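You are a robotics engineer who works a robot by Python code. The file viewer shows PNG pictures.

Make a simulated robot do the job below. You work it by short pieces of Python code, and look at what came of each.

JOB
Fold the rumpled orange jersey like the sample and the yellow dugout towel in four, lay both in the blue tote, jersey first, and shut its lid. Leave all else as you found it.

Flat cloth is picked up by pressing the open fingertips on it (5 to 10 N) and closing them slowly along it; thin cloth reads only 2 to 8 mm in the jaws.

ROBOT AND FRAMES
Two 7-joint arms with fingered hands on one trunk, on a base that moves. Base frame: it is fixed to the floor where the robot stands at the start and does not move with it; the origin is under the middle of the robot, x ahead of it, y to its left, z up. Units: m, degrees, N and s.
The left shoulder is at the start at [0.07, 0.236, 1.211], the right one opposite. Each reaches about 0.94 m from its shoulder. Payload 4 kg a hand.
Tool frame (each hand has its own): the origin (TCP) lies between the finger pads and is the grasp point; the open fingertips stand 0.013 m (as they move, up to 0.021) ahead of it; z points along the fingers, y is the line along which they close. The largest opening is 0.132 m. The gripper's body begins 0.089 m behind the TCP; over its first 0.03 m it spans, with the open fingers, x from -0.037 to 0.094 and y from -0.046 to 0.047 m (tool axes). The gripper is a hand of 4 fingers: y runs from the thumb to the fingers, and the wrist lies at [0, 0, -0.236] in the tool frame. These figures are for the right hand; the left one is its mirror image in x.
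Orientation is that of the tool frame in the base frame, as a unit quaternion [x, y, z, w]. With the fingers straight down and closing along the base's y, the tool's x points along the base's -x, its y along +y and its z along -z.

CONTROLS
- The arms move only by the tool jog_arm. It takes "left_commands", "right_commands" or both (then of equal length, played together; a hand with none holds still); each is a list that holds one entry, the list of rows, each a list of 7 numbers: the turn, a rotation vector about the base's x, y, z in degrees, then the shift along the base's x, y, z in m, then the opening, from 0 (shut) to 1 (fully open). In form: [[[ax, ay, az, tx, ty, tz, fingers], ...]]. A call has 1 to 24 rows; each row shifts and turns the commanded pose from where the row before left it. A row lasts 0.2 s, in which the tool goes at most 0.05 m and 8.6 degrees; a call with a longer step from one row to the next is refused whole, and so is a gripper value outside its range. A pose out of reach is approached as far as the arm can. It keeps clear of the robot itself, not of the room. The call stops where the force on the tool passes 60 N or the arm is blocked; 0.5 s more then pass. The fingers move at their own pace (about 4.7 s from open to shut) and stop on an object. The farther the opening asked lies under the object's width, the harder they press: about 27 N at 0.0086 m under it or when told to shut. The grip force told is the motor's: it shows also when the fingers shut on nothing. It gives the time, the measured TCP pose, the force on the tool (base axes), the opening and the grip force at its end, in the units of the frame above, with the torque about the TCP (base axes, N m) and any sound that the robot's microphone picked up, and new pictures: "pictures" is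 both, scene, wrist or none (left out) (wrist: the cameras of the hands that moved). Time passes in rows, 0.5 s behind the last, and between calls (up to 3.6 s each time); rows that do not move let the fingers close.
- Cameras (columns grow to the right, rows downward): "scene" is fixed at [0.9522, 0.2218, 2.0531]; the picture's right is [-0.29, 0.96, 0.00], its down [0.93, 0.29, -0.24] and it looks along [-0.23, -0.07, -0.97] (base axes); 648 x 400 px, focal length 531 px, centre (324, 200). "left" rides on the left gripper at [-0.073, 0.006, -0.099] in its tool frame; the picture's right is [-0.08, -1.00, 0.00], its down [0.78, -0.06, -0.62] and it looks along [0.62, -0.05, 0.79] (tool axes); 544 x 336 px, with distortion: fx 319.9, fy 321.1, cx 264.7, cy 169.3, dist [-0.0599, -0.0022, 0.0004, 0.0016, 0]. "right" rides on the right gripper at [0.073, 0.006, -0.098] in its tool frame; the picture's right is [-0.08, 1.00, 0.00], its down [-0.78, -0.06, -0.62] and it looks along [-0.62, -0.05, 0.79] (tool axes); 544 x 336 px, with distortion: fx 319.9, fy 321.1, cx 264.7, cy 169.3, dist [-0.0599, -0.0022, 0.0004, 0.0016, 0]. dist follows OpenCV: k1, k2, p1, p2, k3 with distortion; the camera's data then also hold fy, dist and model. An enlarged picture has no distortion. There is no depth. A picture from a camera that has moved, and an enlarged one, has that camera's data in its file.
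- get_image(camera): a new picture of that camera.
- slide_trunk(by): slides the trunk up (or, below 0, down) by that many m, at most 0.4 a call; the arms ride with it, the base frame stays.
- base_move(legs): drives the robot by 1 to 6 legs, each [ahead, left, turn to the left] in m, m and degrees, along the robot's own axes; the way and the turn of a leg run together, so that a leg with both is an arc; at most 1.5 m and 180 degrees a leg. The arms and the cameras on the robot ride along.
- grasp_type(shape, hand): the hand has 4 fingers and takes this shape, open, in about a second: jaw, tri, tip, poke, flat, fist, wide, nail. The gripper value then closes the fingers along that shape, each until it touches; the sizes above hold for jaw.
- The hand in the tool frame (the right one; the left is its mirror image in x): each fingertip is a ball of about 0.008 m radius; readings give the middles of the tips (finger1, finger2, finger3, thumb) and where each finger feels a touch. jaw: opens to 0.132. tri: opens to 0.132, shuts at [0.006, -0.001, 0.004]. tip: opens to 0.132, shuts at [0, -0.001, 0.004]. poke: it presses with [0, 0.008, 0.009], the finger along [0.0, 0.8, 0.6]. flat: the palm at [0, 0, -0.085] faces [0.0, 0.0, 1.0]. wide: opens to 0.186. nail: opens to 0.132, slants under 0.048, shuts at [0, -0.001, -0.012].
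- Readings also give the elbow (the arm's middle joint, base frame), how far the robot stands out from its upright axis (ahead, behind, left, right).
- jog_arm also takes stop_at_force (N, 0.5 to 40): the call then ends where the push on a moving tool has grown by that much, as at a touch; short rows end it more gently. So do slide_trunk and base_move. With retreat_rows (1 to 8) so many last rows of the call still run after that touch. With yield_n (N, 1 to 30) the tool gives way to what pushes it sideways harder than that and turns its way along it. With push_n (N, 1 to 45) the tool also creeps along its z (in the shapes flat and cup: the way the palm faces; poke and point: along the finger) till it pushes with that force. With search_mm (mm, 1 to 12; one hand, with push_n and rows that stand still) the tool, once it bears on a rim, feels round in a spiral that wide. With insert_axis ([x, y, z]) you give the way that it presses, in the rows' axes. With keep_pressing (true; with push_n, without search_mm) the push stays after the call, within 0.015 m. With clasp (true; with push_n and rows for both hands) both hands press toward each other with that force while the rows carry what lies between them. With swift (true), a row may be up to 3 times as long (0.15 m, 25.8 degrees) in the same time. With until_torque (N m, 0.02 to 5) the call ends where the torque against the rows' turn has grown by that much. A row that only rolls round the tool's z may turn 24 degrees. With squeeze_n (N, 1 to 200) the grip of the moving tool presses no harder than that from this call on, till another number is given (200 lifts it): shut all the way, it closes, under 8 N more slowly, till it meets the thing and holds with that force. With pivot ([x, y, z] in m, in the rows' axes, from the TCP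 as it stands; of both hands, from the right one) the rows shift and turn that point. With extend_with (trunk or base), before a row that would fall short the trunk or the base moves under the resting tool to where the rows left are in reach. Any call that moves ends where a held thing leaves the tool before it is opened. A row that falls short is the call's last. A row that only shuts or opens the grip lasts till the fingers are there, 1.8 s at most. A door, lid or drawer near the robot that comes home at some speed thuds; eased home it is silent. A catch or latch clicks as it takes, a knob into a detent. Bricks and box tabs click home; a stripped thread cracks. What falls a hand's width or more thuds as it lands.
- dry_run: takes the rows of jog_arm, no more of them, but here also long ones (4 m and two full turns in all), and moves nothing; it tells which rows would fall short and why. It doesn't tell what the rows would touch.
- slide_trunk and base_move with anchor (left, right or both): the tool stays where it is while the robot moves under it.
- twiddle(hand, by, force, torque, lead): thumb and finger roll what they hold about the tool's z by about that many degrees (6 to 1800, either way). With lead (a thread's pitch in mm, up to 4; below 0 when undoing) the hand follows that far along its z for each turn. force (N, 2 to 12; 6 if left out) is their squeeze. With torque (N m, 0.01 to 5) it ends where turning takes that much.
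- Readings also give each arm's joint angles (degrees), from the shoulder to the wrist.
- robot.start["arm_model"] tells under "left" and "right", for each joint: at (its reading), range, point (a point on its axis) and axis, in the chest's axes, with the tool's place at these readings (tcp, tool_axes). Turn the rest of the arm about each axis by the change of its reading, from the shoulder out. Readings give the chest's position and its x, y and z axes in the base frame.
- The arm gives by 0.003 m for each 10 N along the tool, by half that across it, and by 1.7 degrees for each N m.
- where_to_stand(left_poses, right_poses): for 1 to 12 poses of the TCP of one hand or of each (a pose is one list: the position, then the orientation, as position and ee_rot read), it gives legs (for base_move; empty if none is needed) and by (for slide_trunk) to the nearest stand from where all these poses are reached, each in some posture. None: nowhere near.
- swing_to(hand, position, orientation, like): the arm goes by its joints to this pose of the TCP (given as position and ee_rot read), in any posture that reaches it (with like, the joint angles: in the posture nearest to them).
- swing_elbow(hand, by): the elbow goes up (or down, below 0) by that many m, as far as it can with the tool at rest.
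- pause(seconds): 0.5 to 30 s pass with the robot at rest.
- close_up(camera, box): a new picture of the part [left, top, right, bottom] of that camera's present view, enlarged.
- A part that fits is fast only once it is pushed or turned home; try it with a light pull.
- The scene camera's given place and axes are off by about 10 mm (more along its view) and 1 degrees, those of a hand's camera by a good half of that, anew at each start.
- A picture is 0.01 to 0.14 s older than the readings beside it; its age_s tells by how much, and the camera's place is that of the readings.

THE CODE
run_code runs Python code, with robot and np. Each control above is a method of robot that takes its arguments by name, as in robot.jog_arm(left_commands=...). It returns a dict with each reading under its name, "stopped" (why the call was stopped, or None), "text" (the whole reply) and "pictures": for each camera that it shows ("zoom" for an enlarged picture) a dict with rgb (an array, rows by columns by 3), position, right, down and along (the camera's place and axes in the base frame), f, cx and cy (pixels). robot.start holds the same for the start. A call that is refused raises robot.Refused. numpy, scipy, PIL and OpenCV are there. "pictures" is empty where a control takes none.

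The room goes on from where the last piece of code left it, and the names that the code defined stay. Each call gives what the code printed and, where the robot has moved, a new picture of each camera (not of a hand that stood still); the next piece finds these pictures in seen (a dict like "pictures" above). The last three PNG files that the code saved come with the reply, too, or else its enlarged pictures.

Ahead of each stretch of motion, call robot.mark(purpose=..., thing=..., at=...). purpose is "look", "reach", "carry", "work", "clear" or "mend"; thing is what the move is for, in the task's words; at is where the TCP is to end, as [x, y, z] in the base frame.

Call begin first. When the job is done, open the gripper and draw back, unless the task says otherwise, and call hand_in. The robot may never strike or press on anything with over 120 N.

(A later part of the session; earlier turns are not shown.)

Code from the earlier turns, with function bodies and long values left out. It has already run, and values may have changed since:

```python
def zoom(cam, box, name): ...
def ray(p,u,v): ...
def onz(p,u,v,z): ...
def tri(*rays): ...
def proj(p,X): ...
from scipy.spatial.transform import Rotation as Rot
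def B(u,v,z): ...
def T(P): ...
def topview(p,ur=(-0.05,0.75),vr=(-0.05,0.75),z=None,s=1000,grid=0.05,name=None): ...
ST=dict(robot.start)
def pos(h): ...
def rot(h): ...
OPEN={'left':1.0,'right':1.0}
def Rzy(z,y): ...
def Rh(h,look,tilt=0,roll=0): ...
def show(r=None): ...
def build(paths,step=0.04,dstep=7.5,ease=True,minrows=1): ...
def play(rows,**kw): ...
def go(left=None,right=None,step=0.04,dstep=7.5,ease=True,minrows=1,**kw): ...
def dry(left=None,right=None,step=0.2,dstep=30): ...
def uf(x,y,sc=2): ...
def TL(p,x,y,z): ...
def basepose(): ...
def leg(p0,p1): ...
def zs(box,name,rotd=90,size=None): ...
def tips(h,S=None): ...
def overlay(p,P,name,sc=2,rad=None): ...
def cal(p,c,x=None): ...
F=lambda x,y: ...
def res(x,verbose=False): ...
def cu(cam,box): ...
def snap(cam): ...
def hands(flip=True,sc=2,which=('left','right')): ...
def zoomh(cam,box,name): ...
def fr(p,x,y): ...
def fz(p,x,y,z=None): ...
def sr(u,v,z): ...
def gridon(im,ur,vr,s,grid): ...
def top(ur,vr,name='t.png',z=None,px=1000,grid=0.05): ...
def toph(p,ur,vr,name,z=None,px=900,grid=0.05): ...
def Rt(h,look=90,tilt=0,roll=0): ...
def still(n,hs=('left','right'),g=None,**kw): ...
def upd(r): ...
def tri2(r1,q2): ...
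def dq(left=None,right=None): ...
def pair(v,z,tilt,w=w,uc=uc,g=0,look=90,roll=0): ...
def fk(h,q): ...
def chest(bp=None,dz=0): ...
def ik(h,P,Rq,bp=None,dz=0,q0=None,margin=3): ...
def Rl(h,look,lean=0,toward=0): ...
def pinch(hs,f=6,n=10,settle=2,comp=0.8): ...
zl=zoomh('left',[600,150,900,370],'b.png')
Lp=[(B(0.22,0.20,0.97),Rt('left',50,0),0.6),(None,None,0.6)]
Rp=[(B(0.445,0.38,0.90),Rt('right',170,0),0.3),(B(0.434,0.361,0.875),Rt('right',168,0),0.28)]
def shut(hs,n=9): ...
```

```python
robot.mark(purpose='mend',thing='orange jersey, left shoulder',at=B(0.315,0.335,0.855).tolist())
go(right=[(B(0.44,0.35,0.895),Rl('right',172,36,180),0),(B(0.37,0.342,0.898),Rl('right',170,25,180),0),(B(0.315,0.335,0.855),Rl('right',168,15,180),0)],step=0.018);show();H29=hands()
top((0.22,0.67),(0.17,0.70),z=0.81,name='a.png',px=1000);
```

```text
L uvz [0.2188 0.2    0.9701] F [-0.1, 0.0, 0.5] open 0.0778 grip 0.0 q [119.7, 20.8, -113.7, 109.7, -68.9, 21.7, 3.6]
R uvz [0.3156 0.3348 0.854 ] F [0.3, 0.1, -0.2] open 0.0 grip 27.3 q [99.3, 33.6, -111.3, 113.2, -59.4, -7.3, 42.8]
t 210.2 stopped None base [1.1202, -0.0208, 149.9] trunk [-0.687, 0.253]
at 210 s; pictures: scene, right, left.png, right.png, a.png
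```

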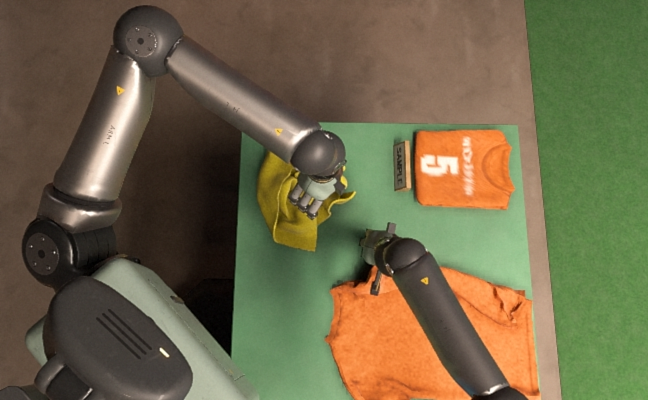

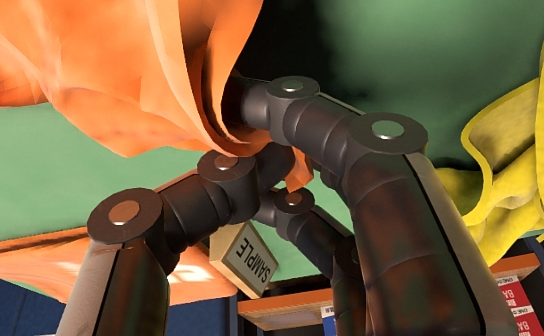

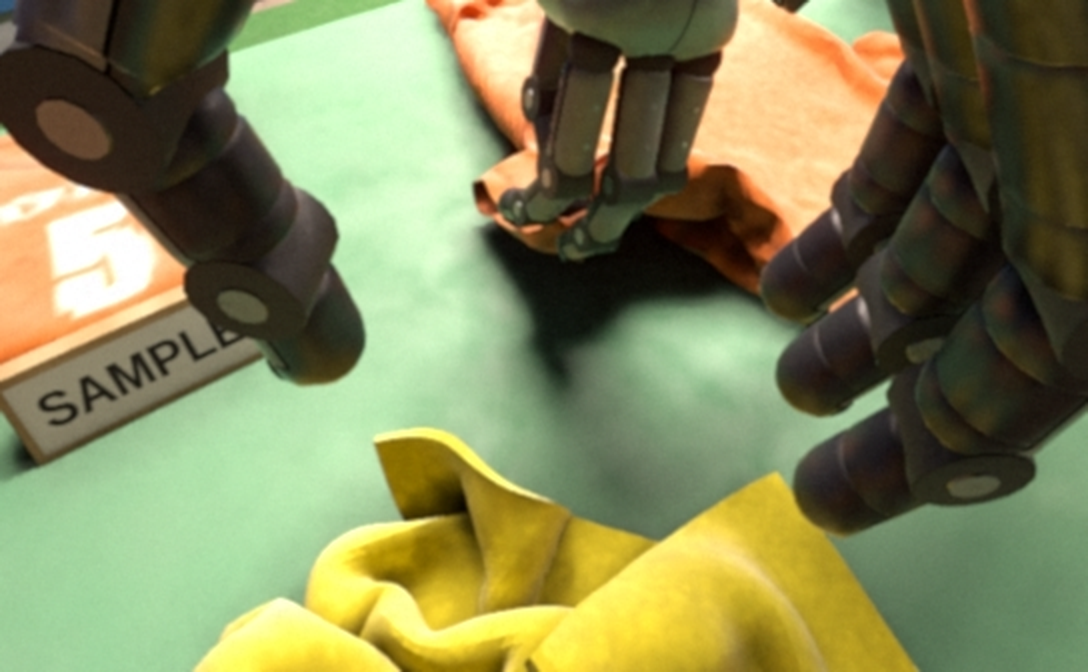

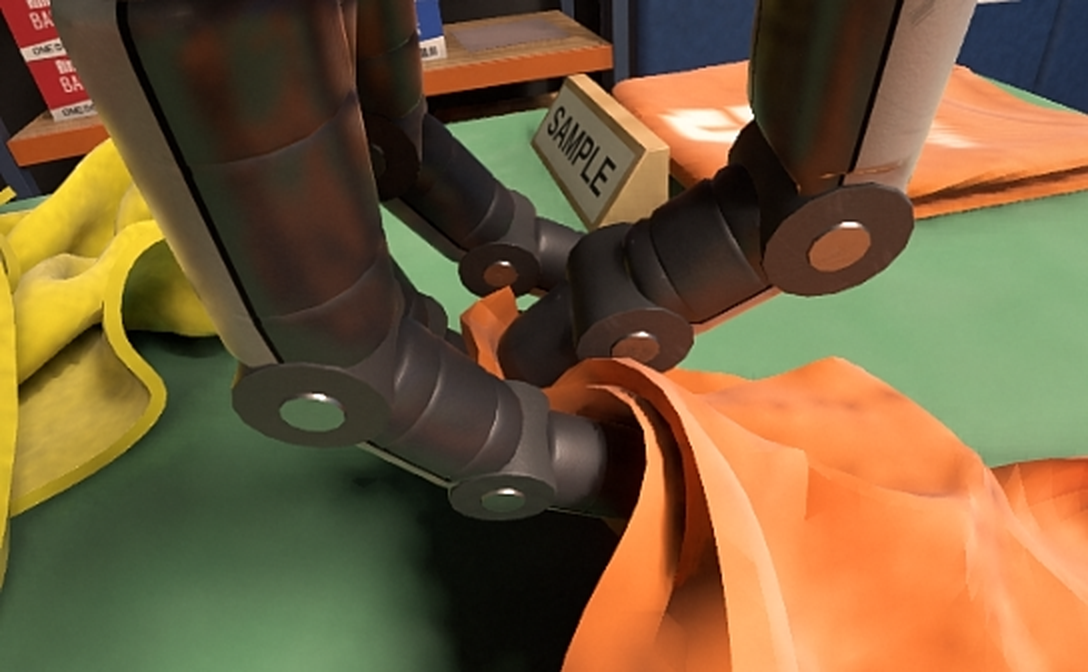

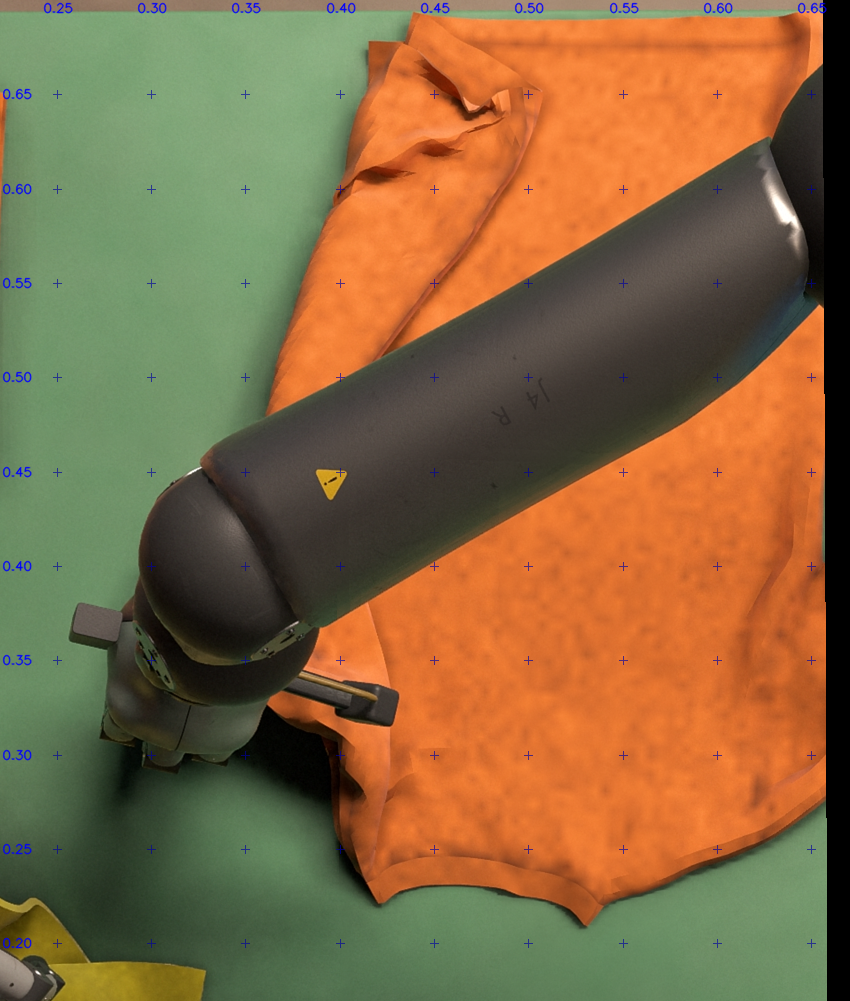

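```python
robot.mark(purpose='mend',thing='orange jersey, left shoulder',at=B(0.255,0.35,0.833).tolist())
Rp=[(B(0.258,0.35,0.833),Rl('right',140,5,160),0)]
print(dq(None,Rp+[(B(0.31,0.35,0.885),Rl('right',120,10,140),0),(B(0.385,0.35,0.905),Rl('right',92,15,140),0),(B(0.45,0.355,0.88),Rl('right',68,22,140),0),(B(0.49,0.36,0.84),Rl('right',58,25,140),0)]))
go([(B(0.30,0.08,0.97),Rt('left',80,0),0.6)],Rp,step=0.02,dstep=5);show();H30=hands()
top((0.22,0.67),(0.17,0.70),z=0.81,name='a.png',px=1000);
```

```text
every row is in reach
L uvz [0.3006 0.0799 0.9692] F [-0.2, 0.2, 0.3] open 0.0778 grip 0.0 q [120.9, 27.9, -104.8, 139.6, -69.5, 17.8, 57.6]
R uvz [0.2584 0.3494 0.8337] F [0.1, 0.3, -0.2] open 0.0 grip 27.3 q [95.0, 17.4, -108.6, 89.0, -69.5, 1.4, 65.7]
t 213.2 stopped None base [1.1202, -0.0208, 149.9] trunk [-0.687, 0.253]
at 213 s; pictures: scene, right, left, left.png, right.png, a.png
```

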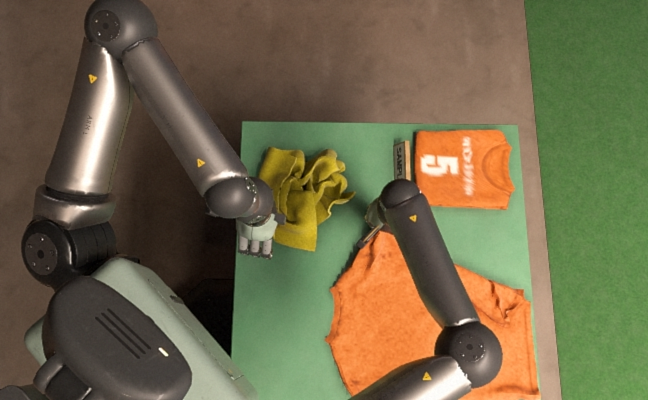

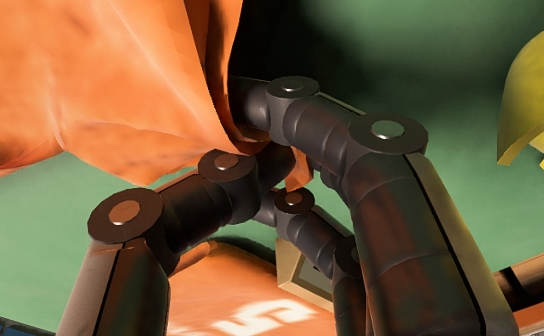

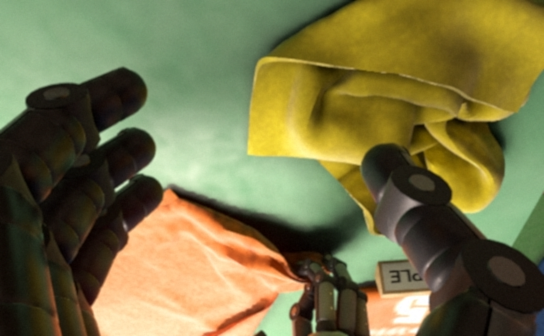

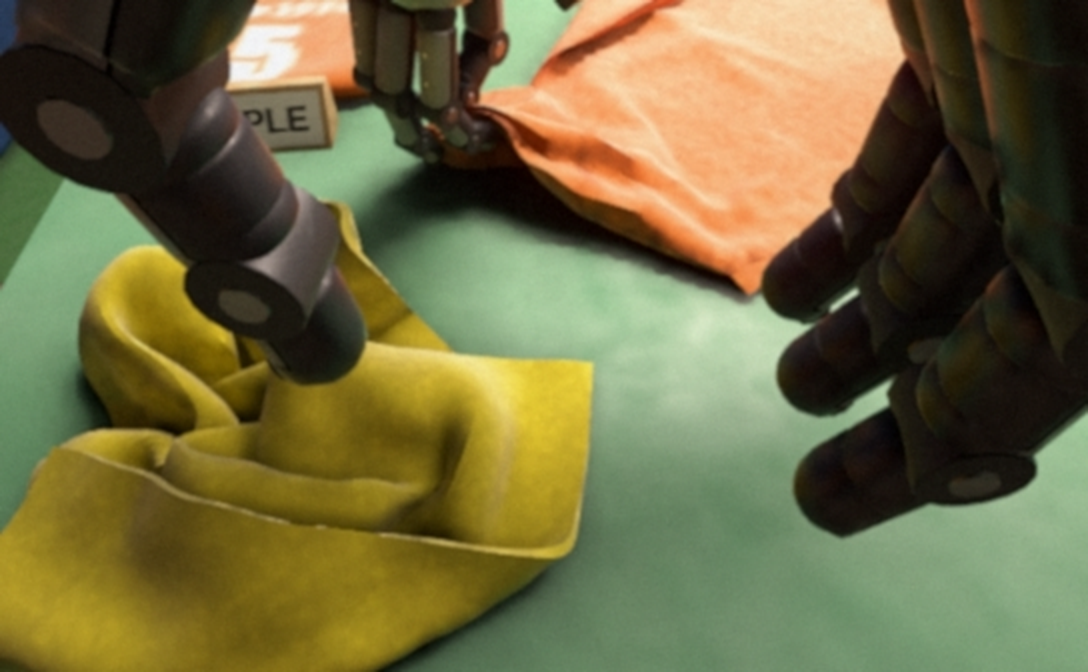

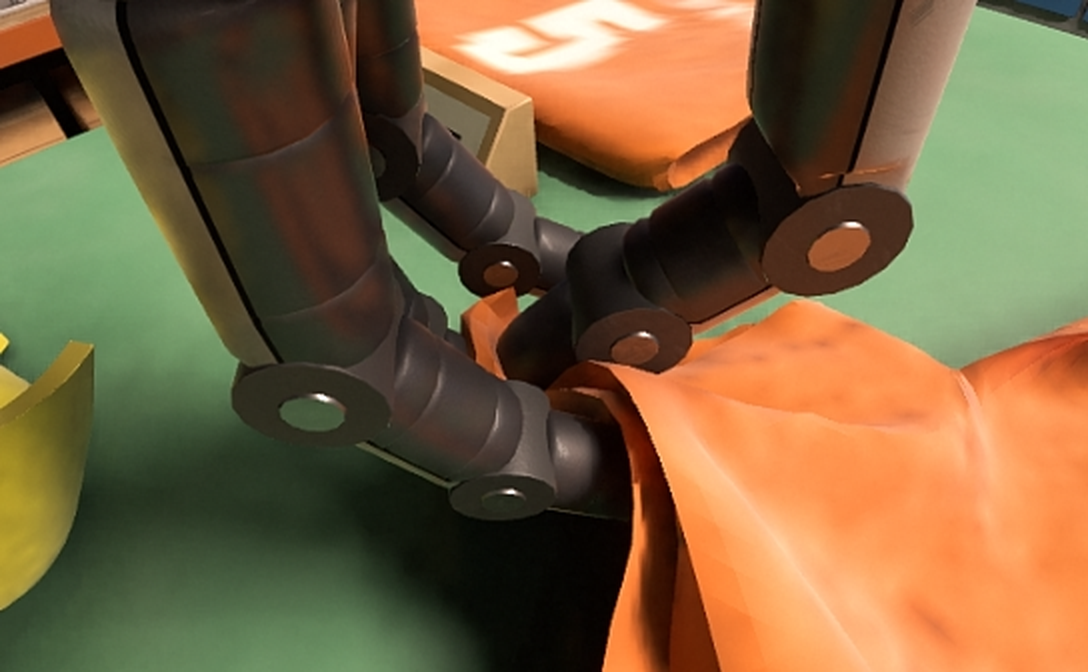

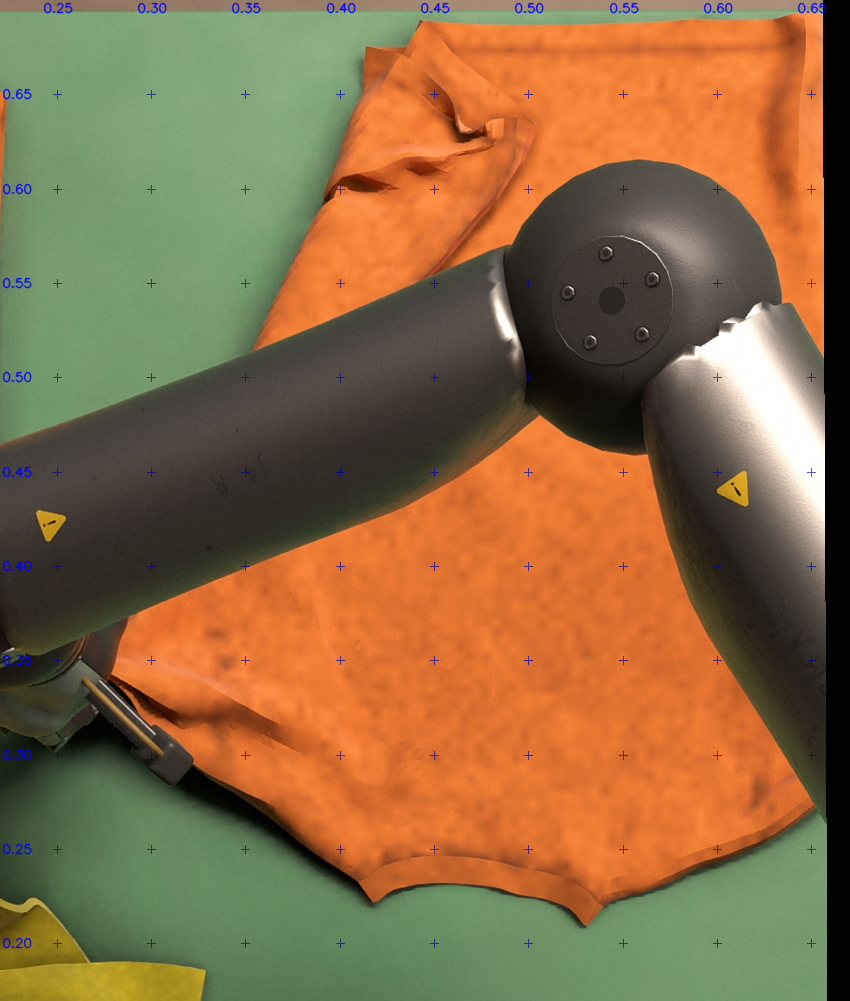

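```python
robot.mark(purpose='work',thing='orange jersey, left sleeve',at=B(0.47,0.345,0.845).tolist())
go(right=[(B(0.305,0.345,0.872),Rl('right',122,12,145),0),(B(0.375,0.342,0.888),Rl('right',95,20,145),0),(B(0.44,0.343,0.872),Rl('right',70,26,145),0)],step=0.016,dstep=6);show();H31=hands()
top((0.22,0.67),(0.17,0.70),z=0.81,name='a.png',px=1000);
```

```text
L uvz [0.301  0.0803 0.9698] F [-0.2, -0.1, 0.4] open 0.0778 grip 0.1 q [121.1, 28.0, -104.8, 139.5, -69.6, 18.0, 57.4]
R uvz [0.4398 0.3429 0.872 ] F [0.1, 0.0, -0.2] open 0.0 grip 27.0 q [98.0, 50.1, -110.8, 141.9, -71.1, -33.9, 151.4]
t 216.5 stopped None base [1.1202, -0.0208, 149.9] trunk [-0.687, 0.253]
at 217 s; pictures: scene, right, left.png, right.png, a.png
```

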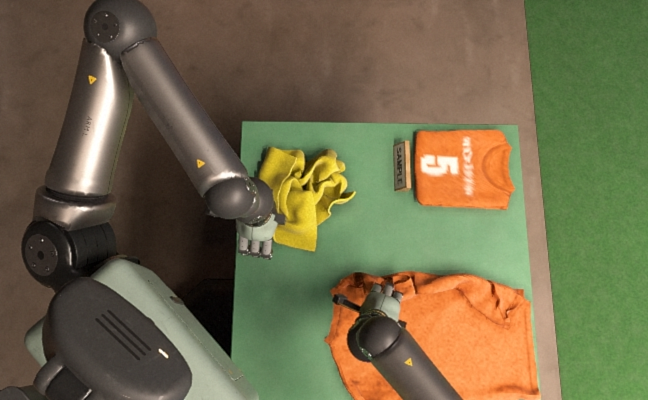

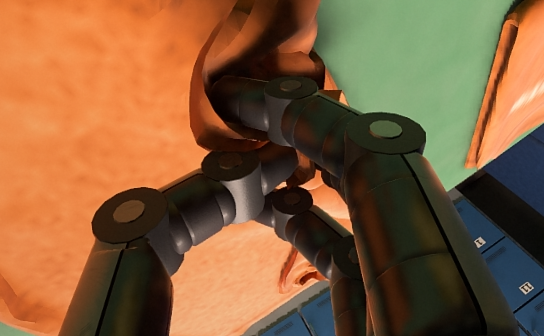

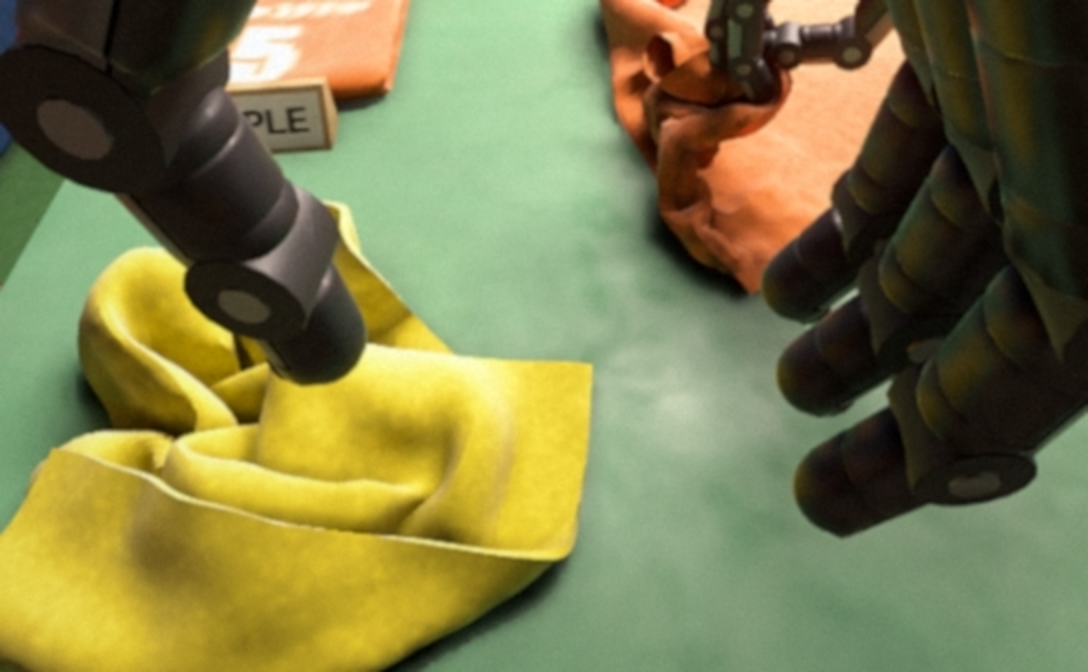

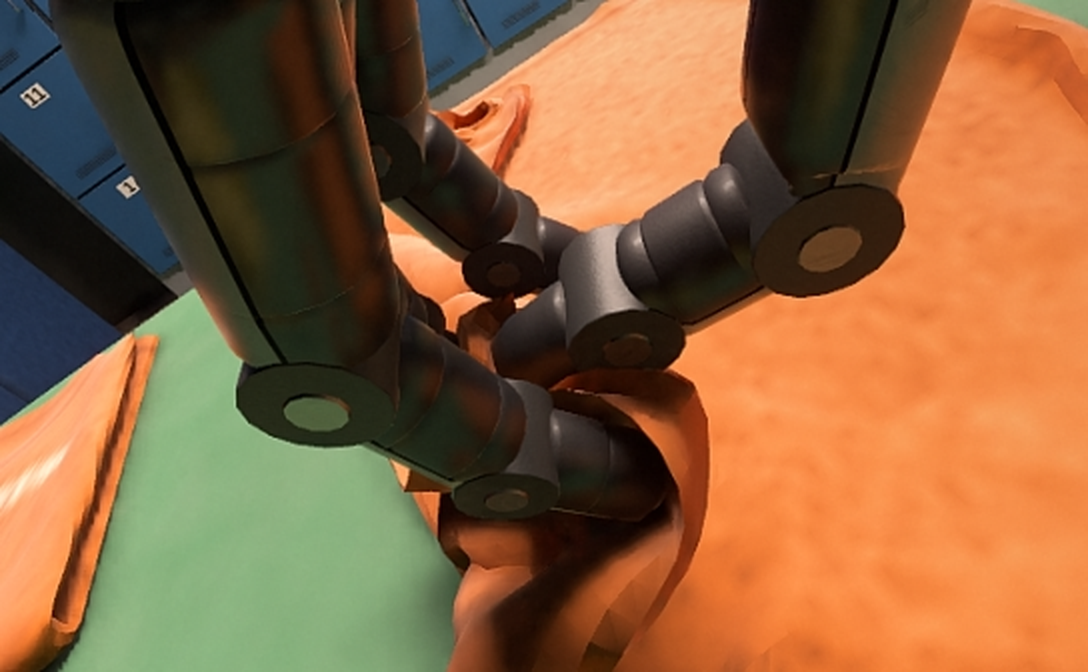

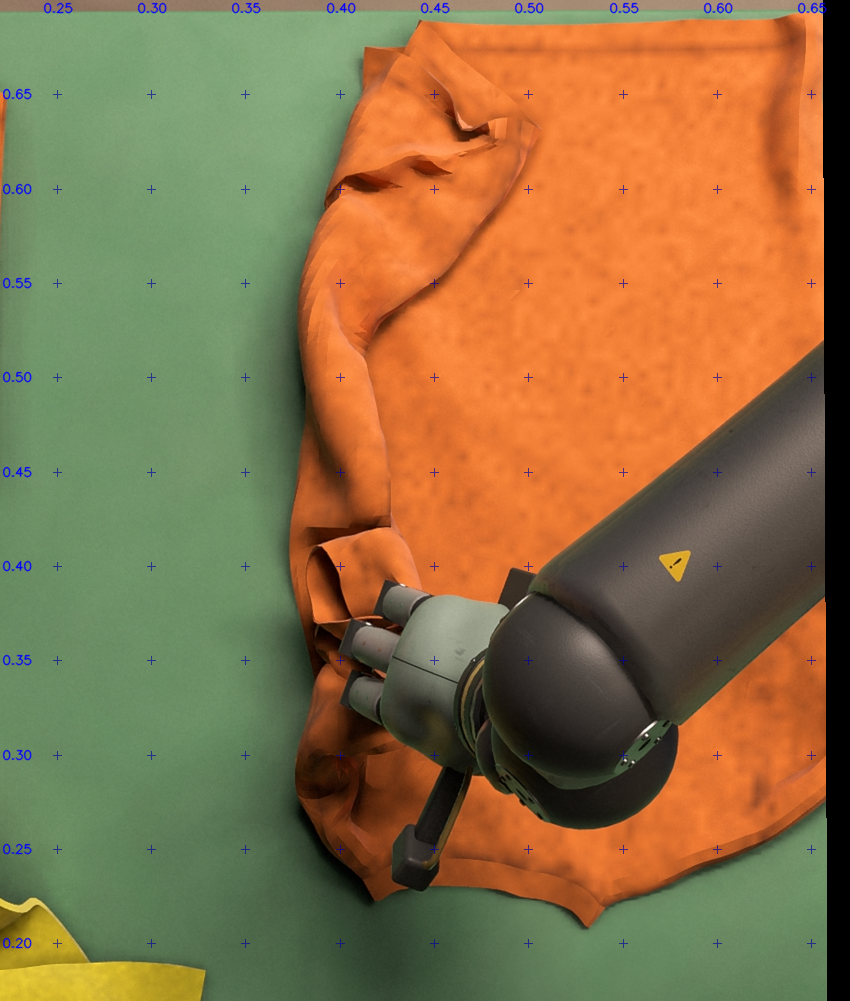

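```python
Rp=[(B(0.462,0.336,0.855),Rl('right',66,18,145),0),(B(0.476,0.33,0.834),Rl('right',64,12,145),0)]
print(dq(None,Rp))
go(right=Rp,step=0.012,dstep=5);show();H32=hands()
top((0.22,0.67),(0.17,0.70),z=0.81,name='a.png',px=1000);
```

```text
every row is in reach
L uvz [0.3013 0.0802 0.9698] F [0.2, 0.2, 0.3] open 0.0778 grip 0.0 q [121.1, 28.2, -104.7, 139.8, -69.5, 17.7, 57.6]
R uvz [0.4769 0.3303 0.8339] F [-0.2, 0.1, 0.1] open 0.0 grip 27.0 q [96.5, 50.3, -113.2, 137.0, -70.6, -22.0, 152.8]
t 218.9 stopped None base [1.1202, -0.0208, 149.9] trunk [-0.687, 0.253]
at 219 s; pictures: scene, right, left.png, right.png, a.png
```

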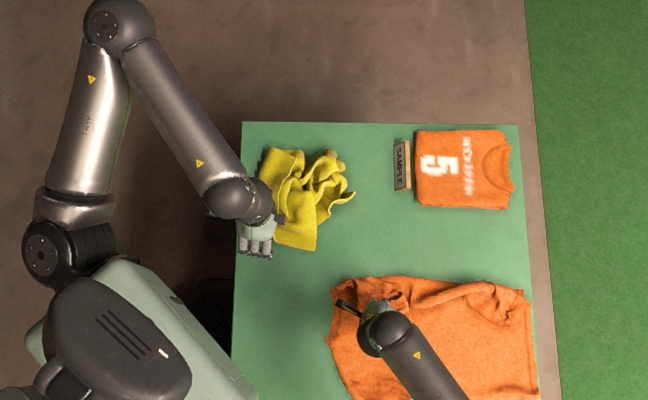

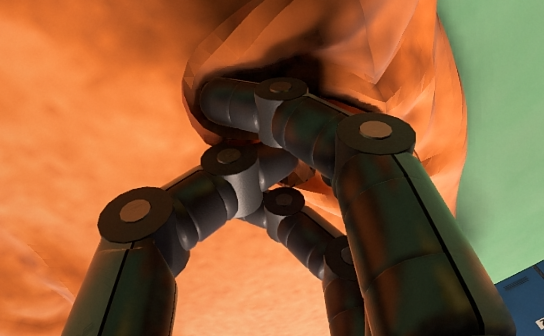

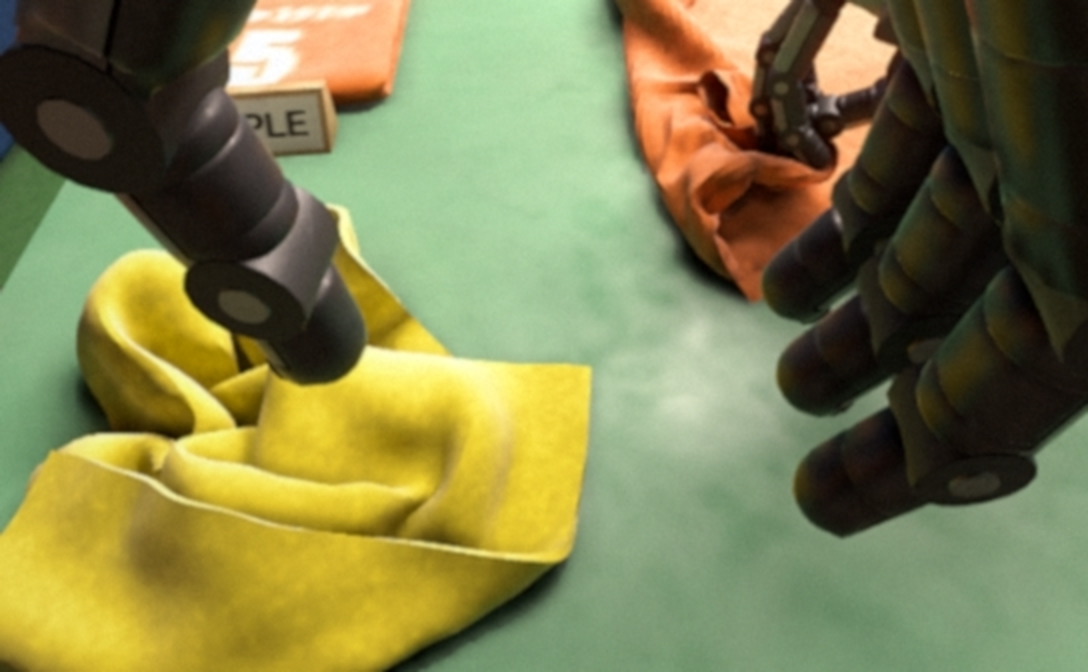

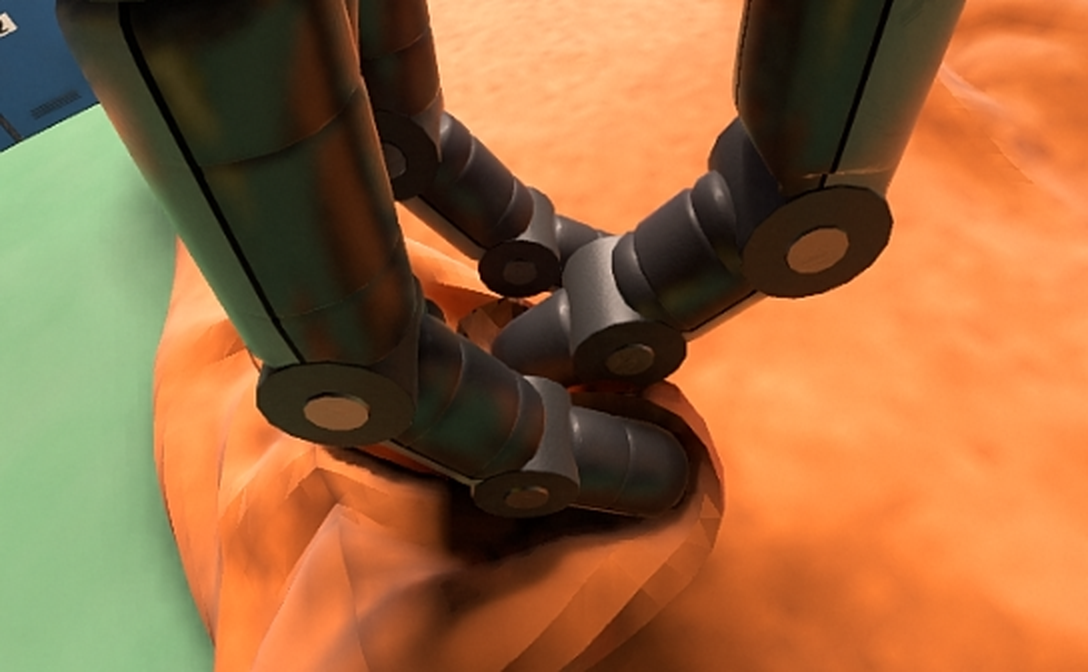

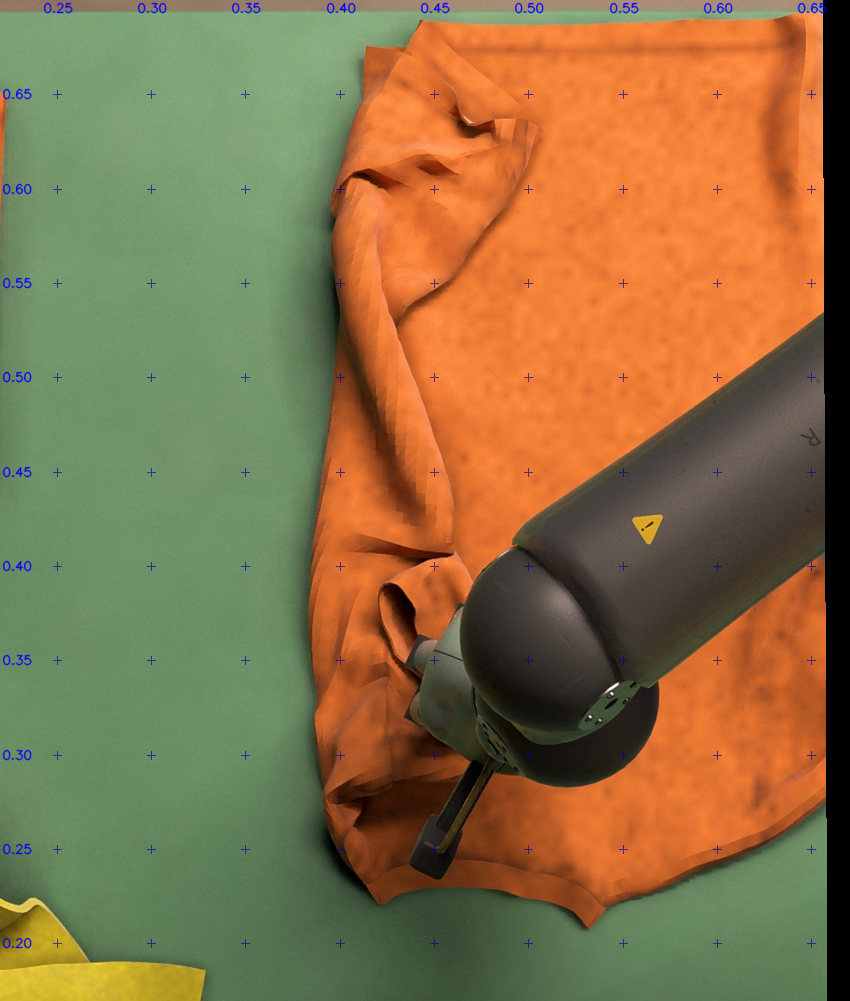

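```python
robot.mark(purpose='clear',thing='orange jersey, left sleeve',at=B(0.47,0.37,0.96).tolist())
go(right=[(B(0.484,0.328,0.838),None,0.28)],minrows=7,ease=False)
go(right=[(B(0.484,0.332,0.885),Rl('right',70,10,145),0.34),(B(0.47,0.40,0.98),Rl('right',135,0,145),0.42)],step=0.03);show();H33=hands(which=('right',))
top((0.22,0.67),(0.17,0.70),z=0.81,name='a.png',px=1000);
```

```text
L uvz [0.301  0.0803 0.9697] F [0.0, 0.2, 0.4] open 0.0778 grip 0.0 q [121.1, 28.2, -104.7, 139.8, -69.5, 17.7, 57.6]
R uvz [0.4701 0.4005 0.9801] F [-0.1, 0.0, -0.2] open 0.0556 grip 0.1 q [127.7, 47.6, -121.4, 122.3, -74.8, 19.3, 69.2]
t 223.8 stopped None base [1.1202, -0.0208, 149.9] trunk [-0.687, 0.253]
at 224 s; pictures: scene, right, right.png, a.png
```

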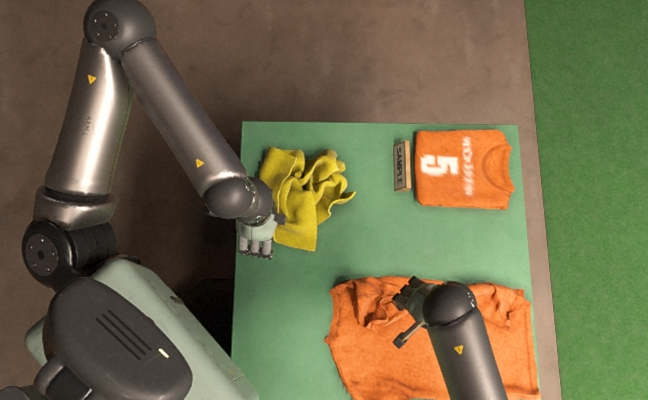

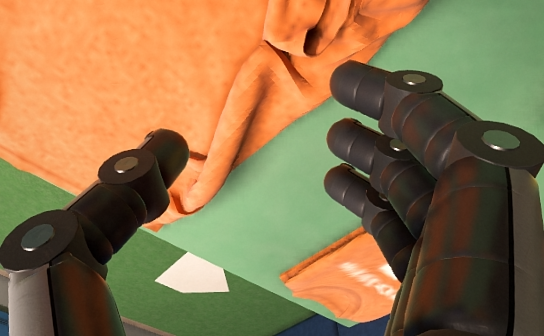

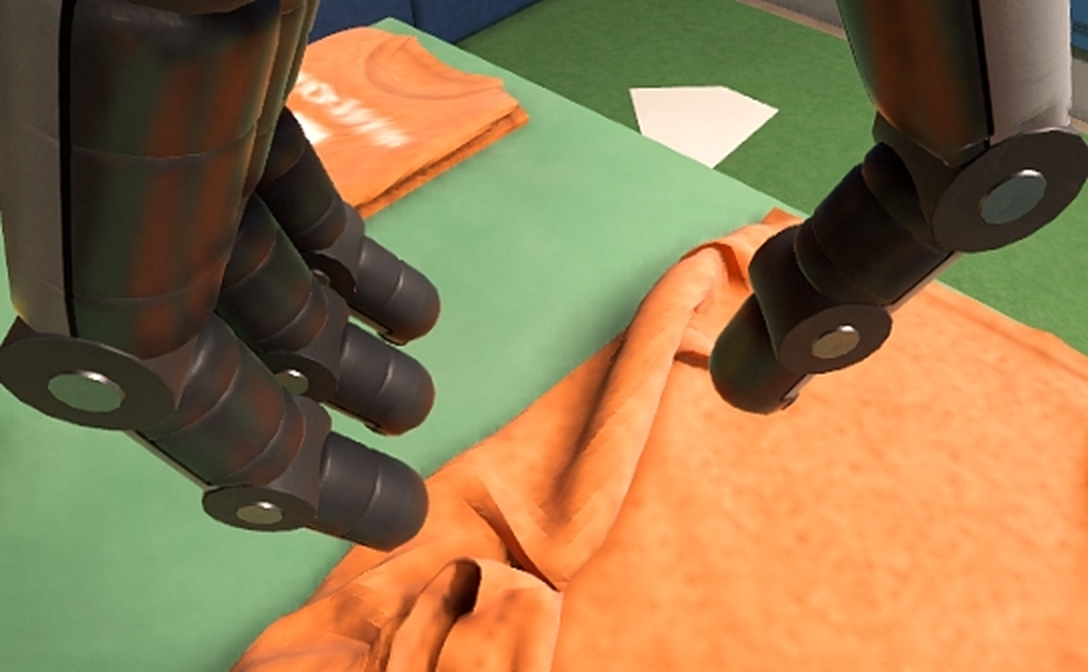

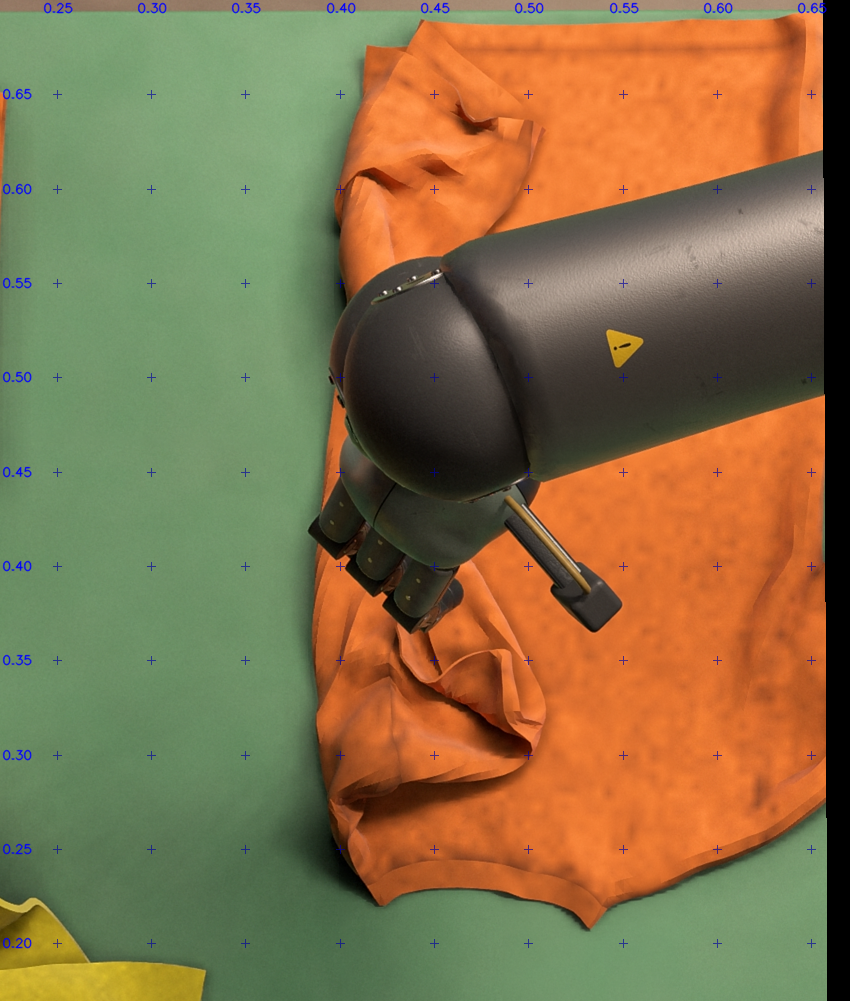

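```python
def rel(P,Rq,bp_to,bp_now=None):
    """pose that becomes (P,Rq) once the base has gone from bp_now to bp_to"""
    bp_now=basepose() if bp_now is None else bp_now
    d=Rot.from_euler('z',bp_now[2]-bp_to[2],degrees=True)
    return B(bp_now[0],bp_now[1],0)+d.apply(np.array(P)-B(bp_to[0],bp_to[1],0)),d*Rq
bp=(0.395,-0.108,46.5)
PL,RLq=rel(B(0.615,0.645,0.97),Rt('left',270),bp);PR,RRq=rel(B(0.675,0.27,0.96),Rt('right',85),bp)
Lp=[(PL,RLq,0.42)];Rp=[(PR,RRq,0.5)]
t=dq(Lp,Rp);print(t,T(PL),T(PR))
if 'every' in t:
    robot.mark(purpose='reach',thing='orange jersey, right side',at=B(0.675,0.27,0.96).tolist())
    go(Lp,Rp);show();print(ST['stands out'],T(ST['right_elbow']))
    r=upd(robot.base_move(legs=[leg(basepose(),bp)]));show();print(basepose(),T(ST['right_elbow']))
    H34=hands()
    top((0.3,0.67),(0.17,0.70),z=0.81,name='a.png',px=1000);
```

```text
every row is in reach [-0.13444583  0.16277823  0.97      ] [0.24307507 0.20404533 0.96      ]
L uvz [-0.1368  0.1622  0.97  ] F [-0.4, -0.2, 0.2] open 0.056 grip 0.1 q [110.7, 18.7, -143.1, 43.4, -71.0, 46.2, -113.4]
R uvz [0.2428 0.2043 0.9598] F [0.0, 0.0, 0.0] open 0.0654 grip 0.1 q [118.1, 0.9, -111.5, 97.9, -65.6, 24.6, 58.6]
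t 227.6 stopped None base [1.1202, -0.0208, 149.9] trunk [-0.687, 0.253]
[0.77, 0.29, 0.44, 0.3] [0.49372282 0.32672412 1.3619    ]
L uvz [0.5744 0.6479 0.9694] F [0.1, 0.2, 0.3] open 0.056 grip 0.1 q [110.7, 18.6, -143.1, 43.3, -71.0, 46.2, -113.4]
R uvz [0.6525 0.2749 0.9598] F [-0.3, -0.1, -0.4] open 0.0654 grip 0.1 q [118.1, 0.8, -111.5, 97.9, -65.6, 24.6, 58.6]
t 231.7 stopped None base [0.9169, -0.101, 65.8] trunk [-0.688, 0.252]
(np.float64(0.389054007626348), np.float64(-0.1145148761054443), np.float64(49.548000739342065)) [0.7987523 0.0370838 1.362    ]
at 232 s; pictures: scene, right, left, left.png, right.png, a.png
```

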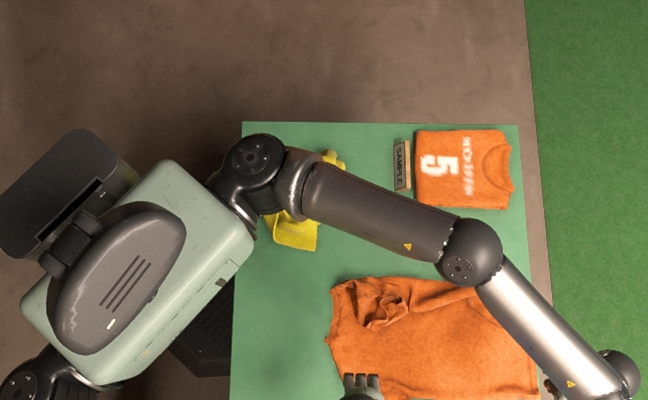

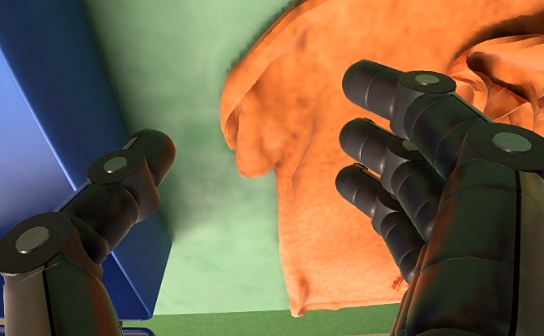

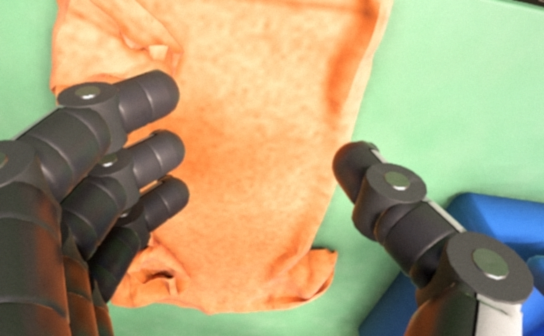

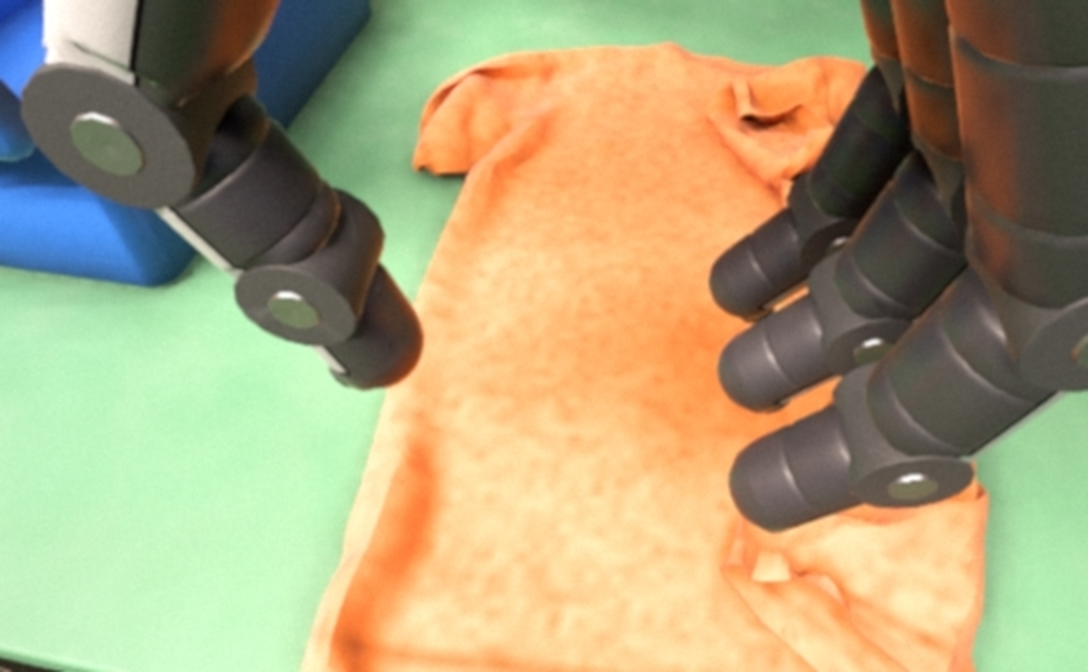

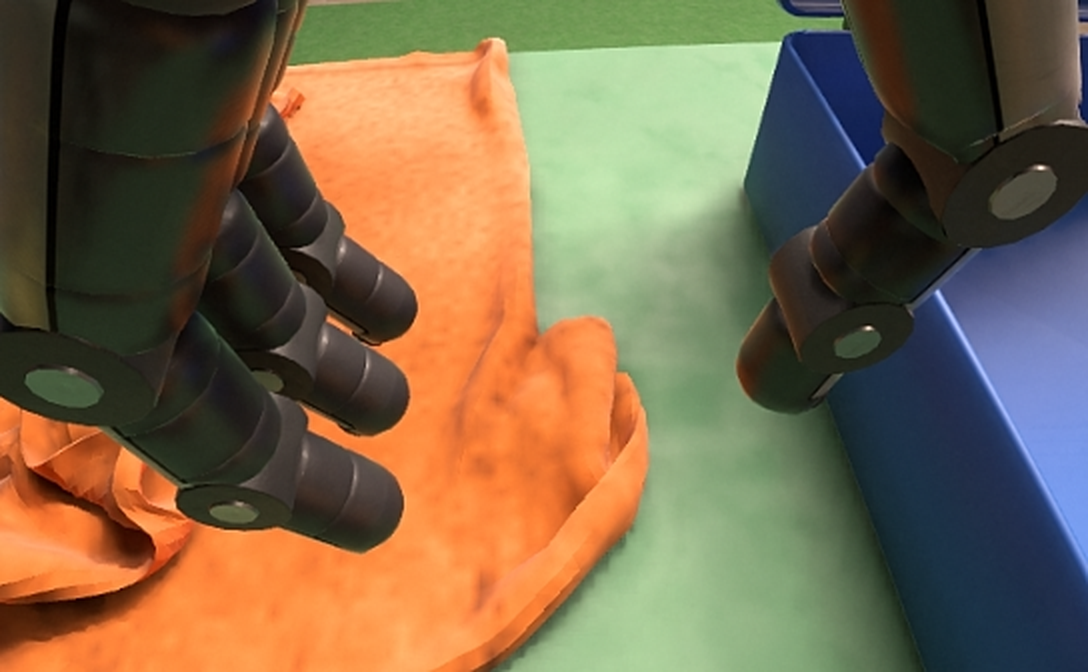

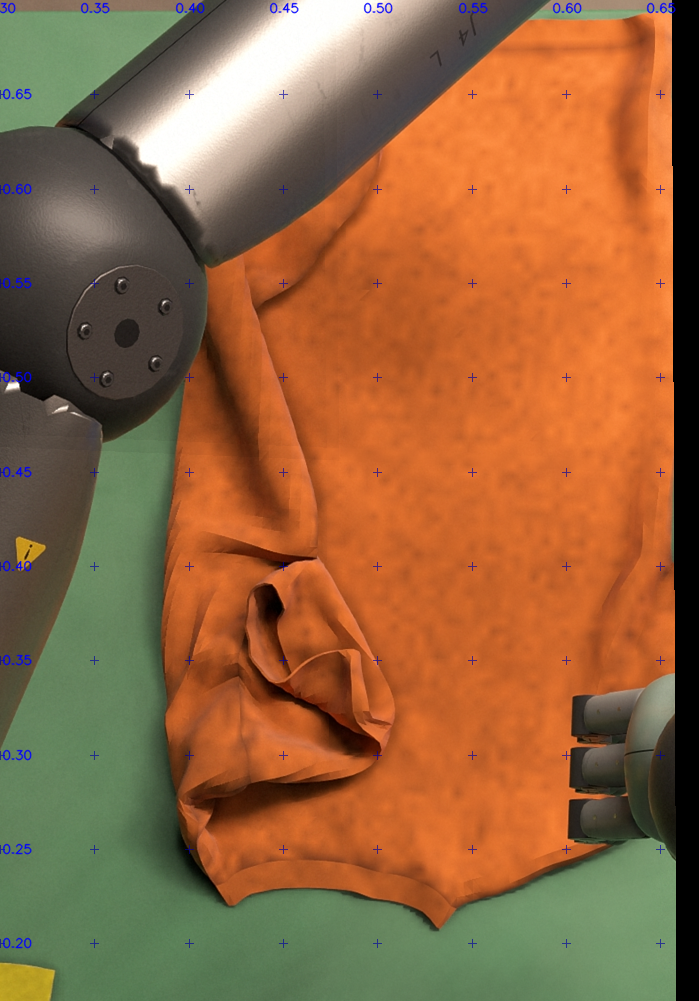

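```python
L34,R34=H34['left'],H34['right']
for q in((538,335),(600,317),(630,372),(648,450),(635,525),(500,660),(528,180),(495,40),(510,60)): print('R',q,fz(R34,*q,0.812))
for q in((413,165),(465,175),(385,400),(345,545),(305,660),(430,100)): print('L',q,fz(L34,*q,0.812))
toph(R34,(0.55,0.80),(0.22,0.47),'a.png',z=0.812,px=700);toph(L34,(0.50,0.75),(0.47,0.72),'b.png',z=0.812,px=700)
Lp=[(B(0.637,0.66,0.88),Rl('left',270,1,90),0.4),(B(0.637,0.66,0.8215),None,0.4),(B(0.60,0.66,0.86),Rl('left',270,12,10),0),(B(0.555,0.66,0.828),Rl('left',270,30,0),0)]
Rp=[(B(0.677,0.345,0.88),Rt('right',85),0.42),(B(0.677,0.345,0.8215),None,0.42),(B(0.59,0.34,0.87),Rt('right',95),0),(B(0.505,0.33,0.83),Rl('right',105,8,110),0)]
print(dq(Lp,Rp))
```

```text
R (538, 335) [0.6543 0.4007 0.812 ]
R (600, 317) [0.6867 0.4089 0.812 ]
R (630, 372) [0.6957 0.3738 0.812 ]
R (648, 450) [0.6962 0.3321 0.812 ]
R (635, 525) [0.6843 0.2993 0.812 ]
R (500, 660) [0.6272 0.2549 0.812 ]
R (528, 180) [0.6593 0.5222 0.812 ]
R (495, 40) [0.6476 0.7016 0.812 ]
R (510, 60) [0.6575 0.6688 0.812 ]
L (413, 165) [0.6977 0.3984 0.812 ]
L (465, 175) [0.6628 0.4043 0.812 ]
L (385, 400) [0.6657 0.5704 0.812 ]
L (345, 545) [0.6628 0.6388 0.812 ]
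L (305, 660) [0.6642 0.6821 0.812 ]
L (430, 100) [0.7051 0.3242 0.812 ]
left hand would fall short: row 2, 3 (row 2: joint 3 at its end (1 is at the shoulder); short by 0.03 m and 1.0 degrees; another posture of the arm re
at 232 s; pictures: scene, a.png, b.png
```

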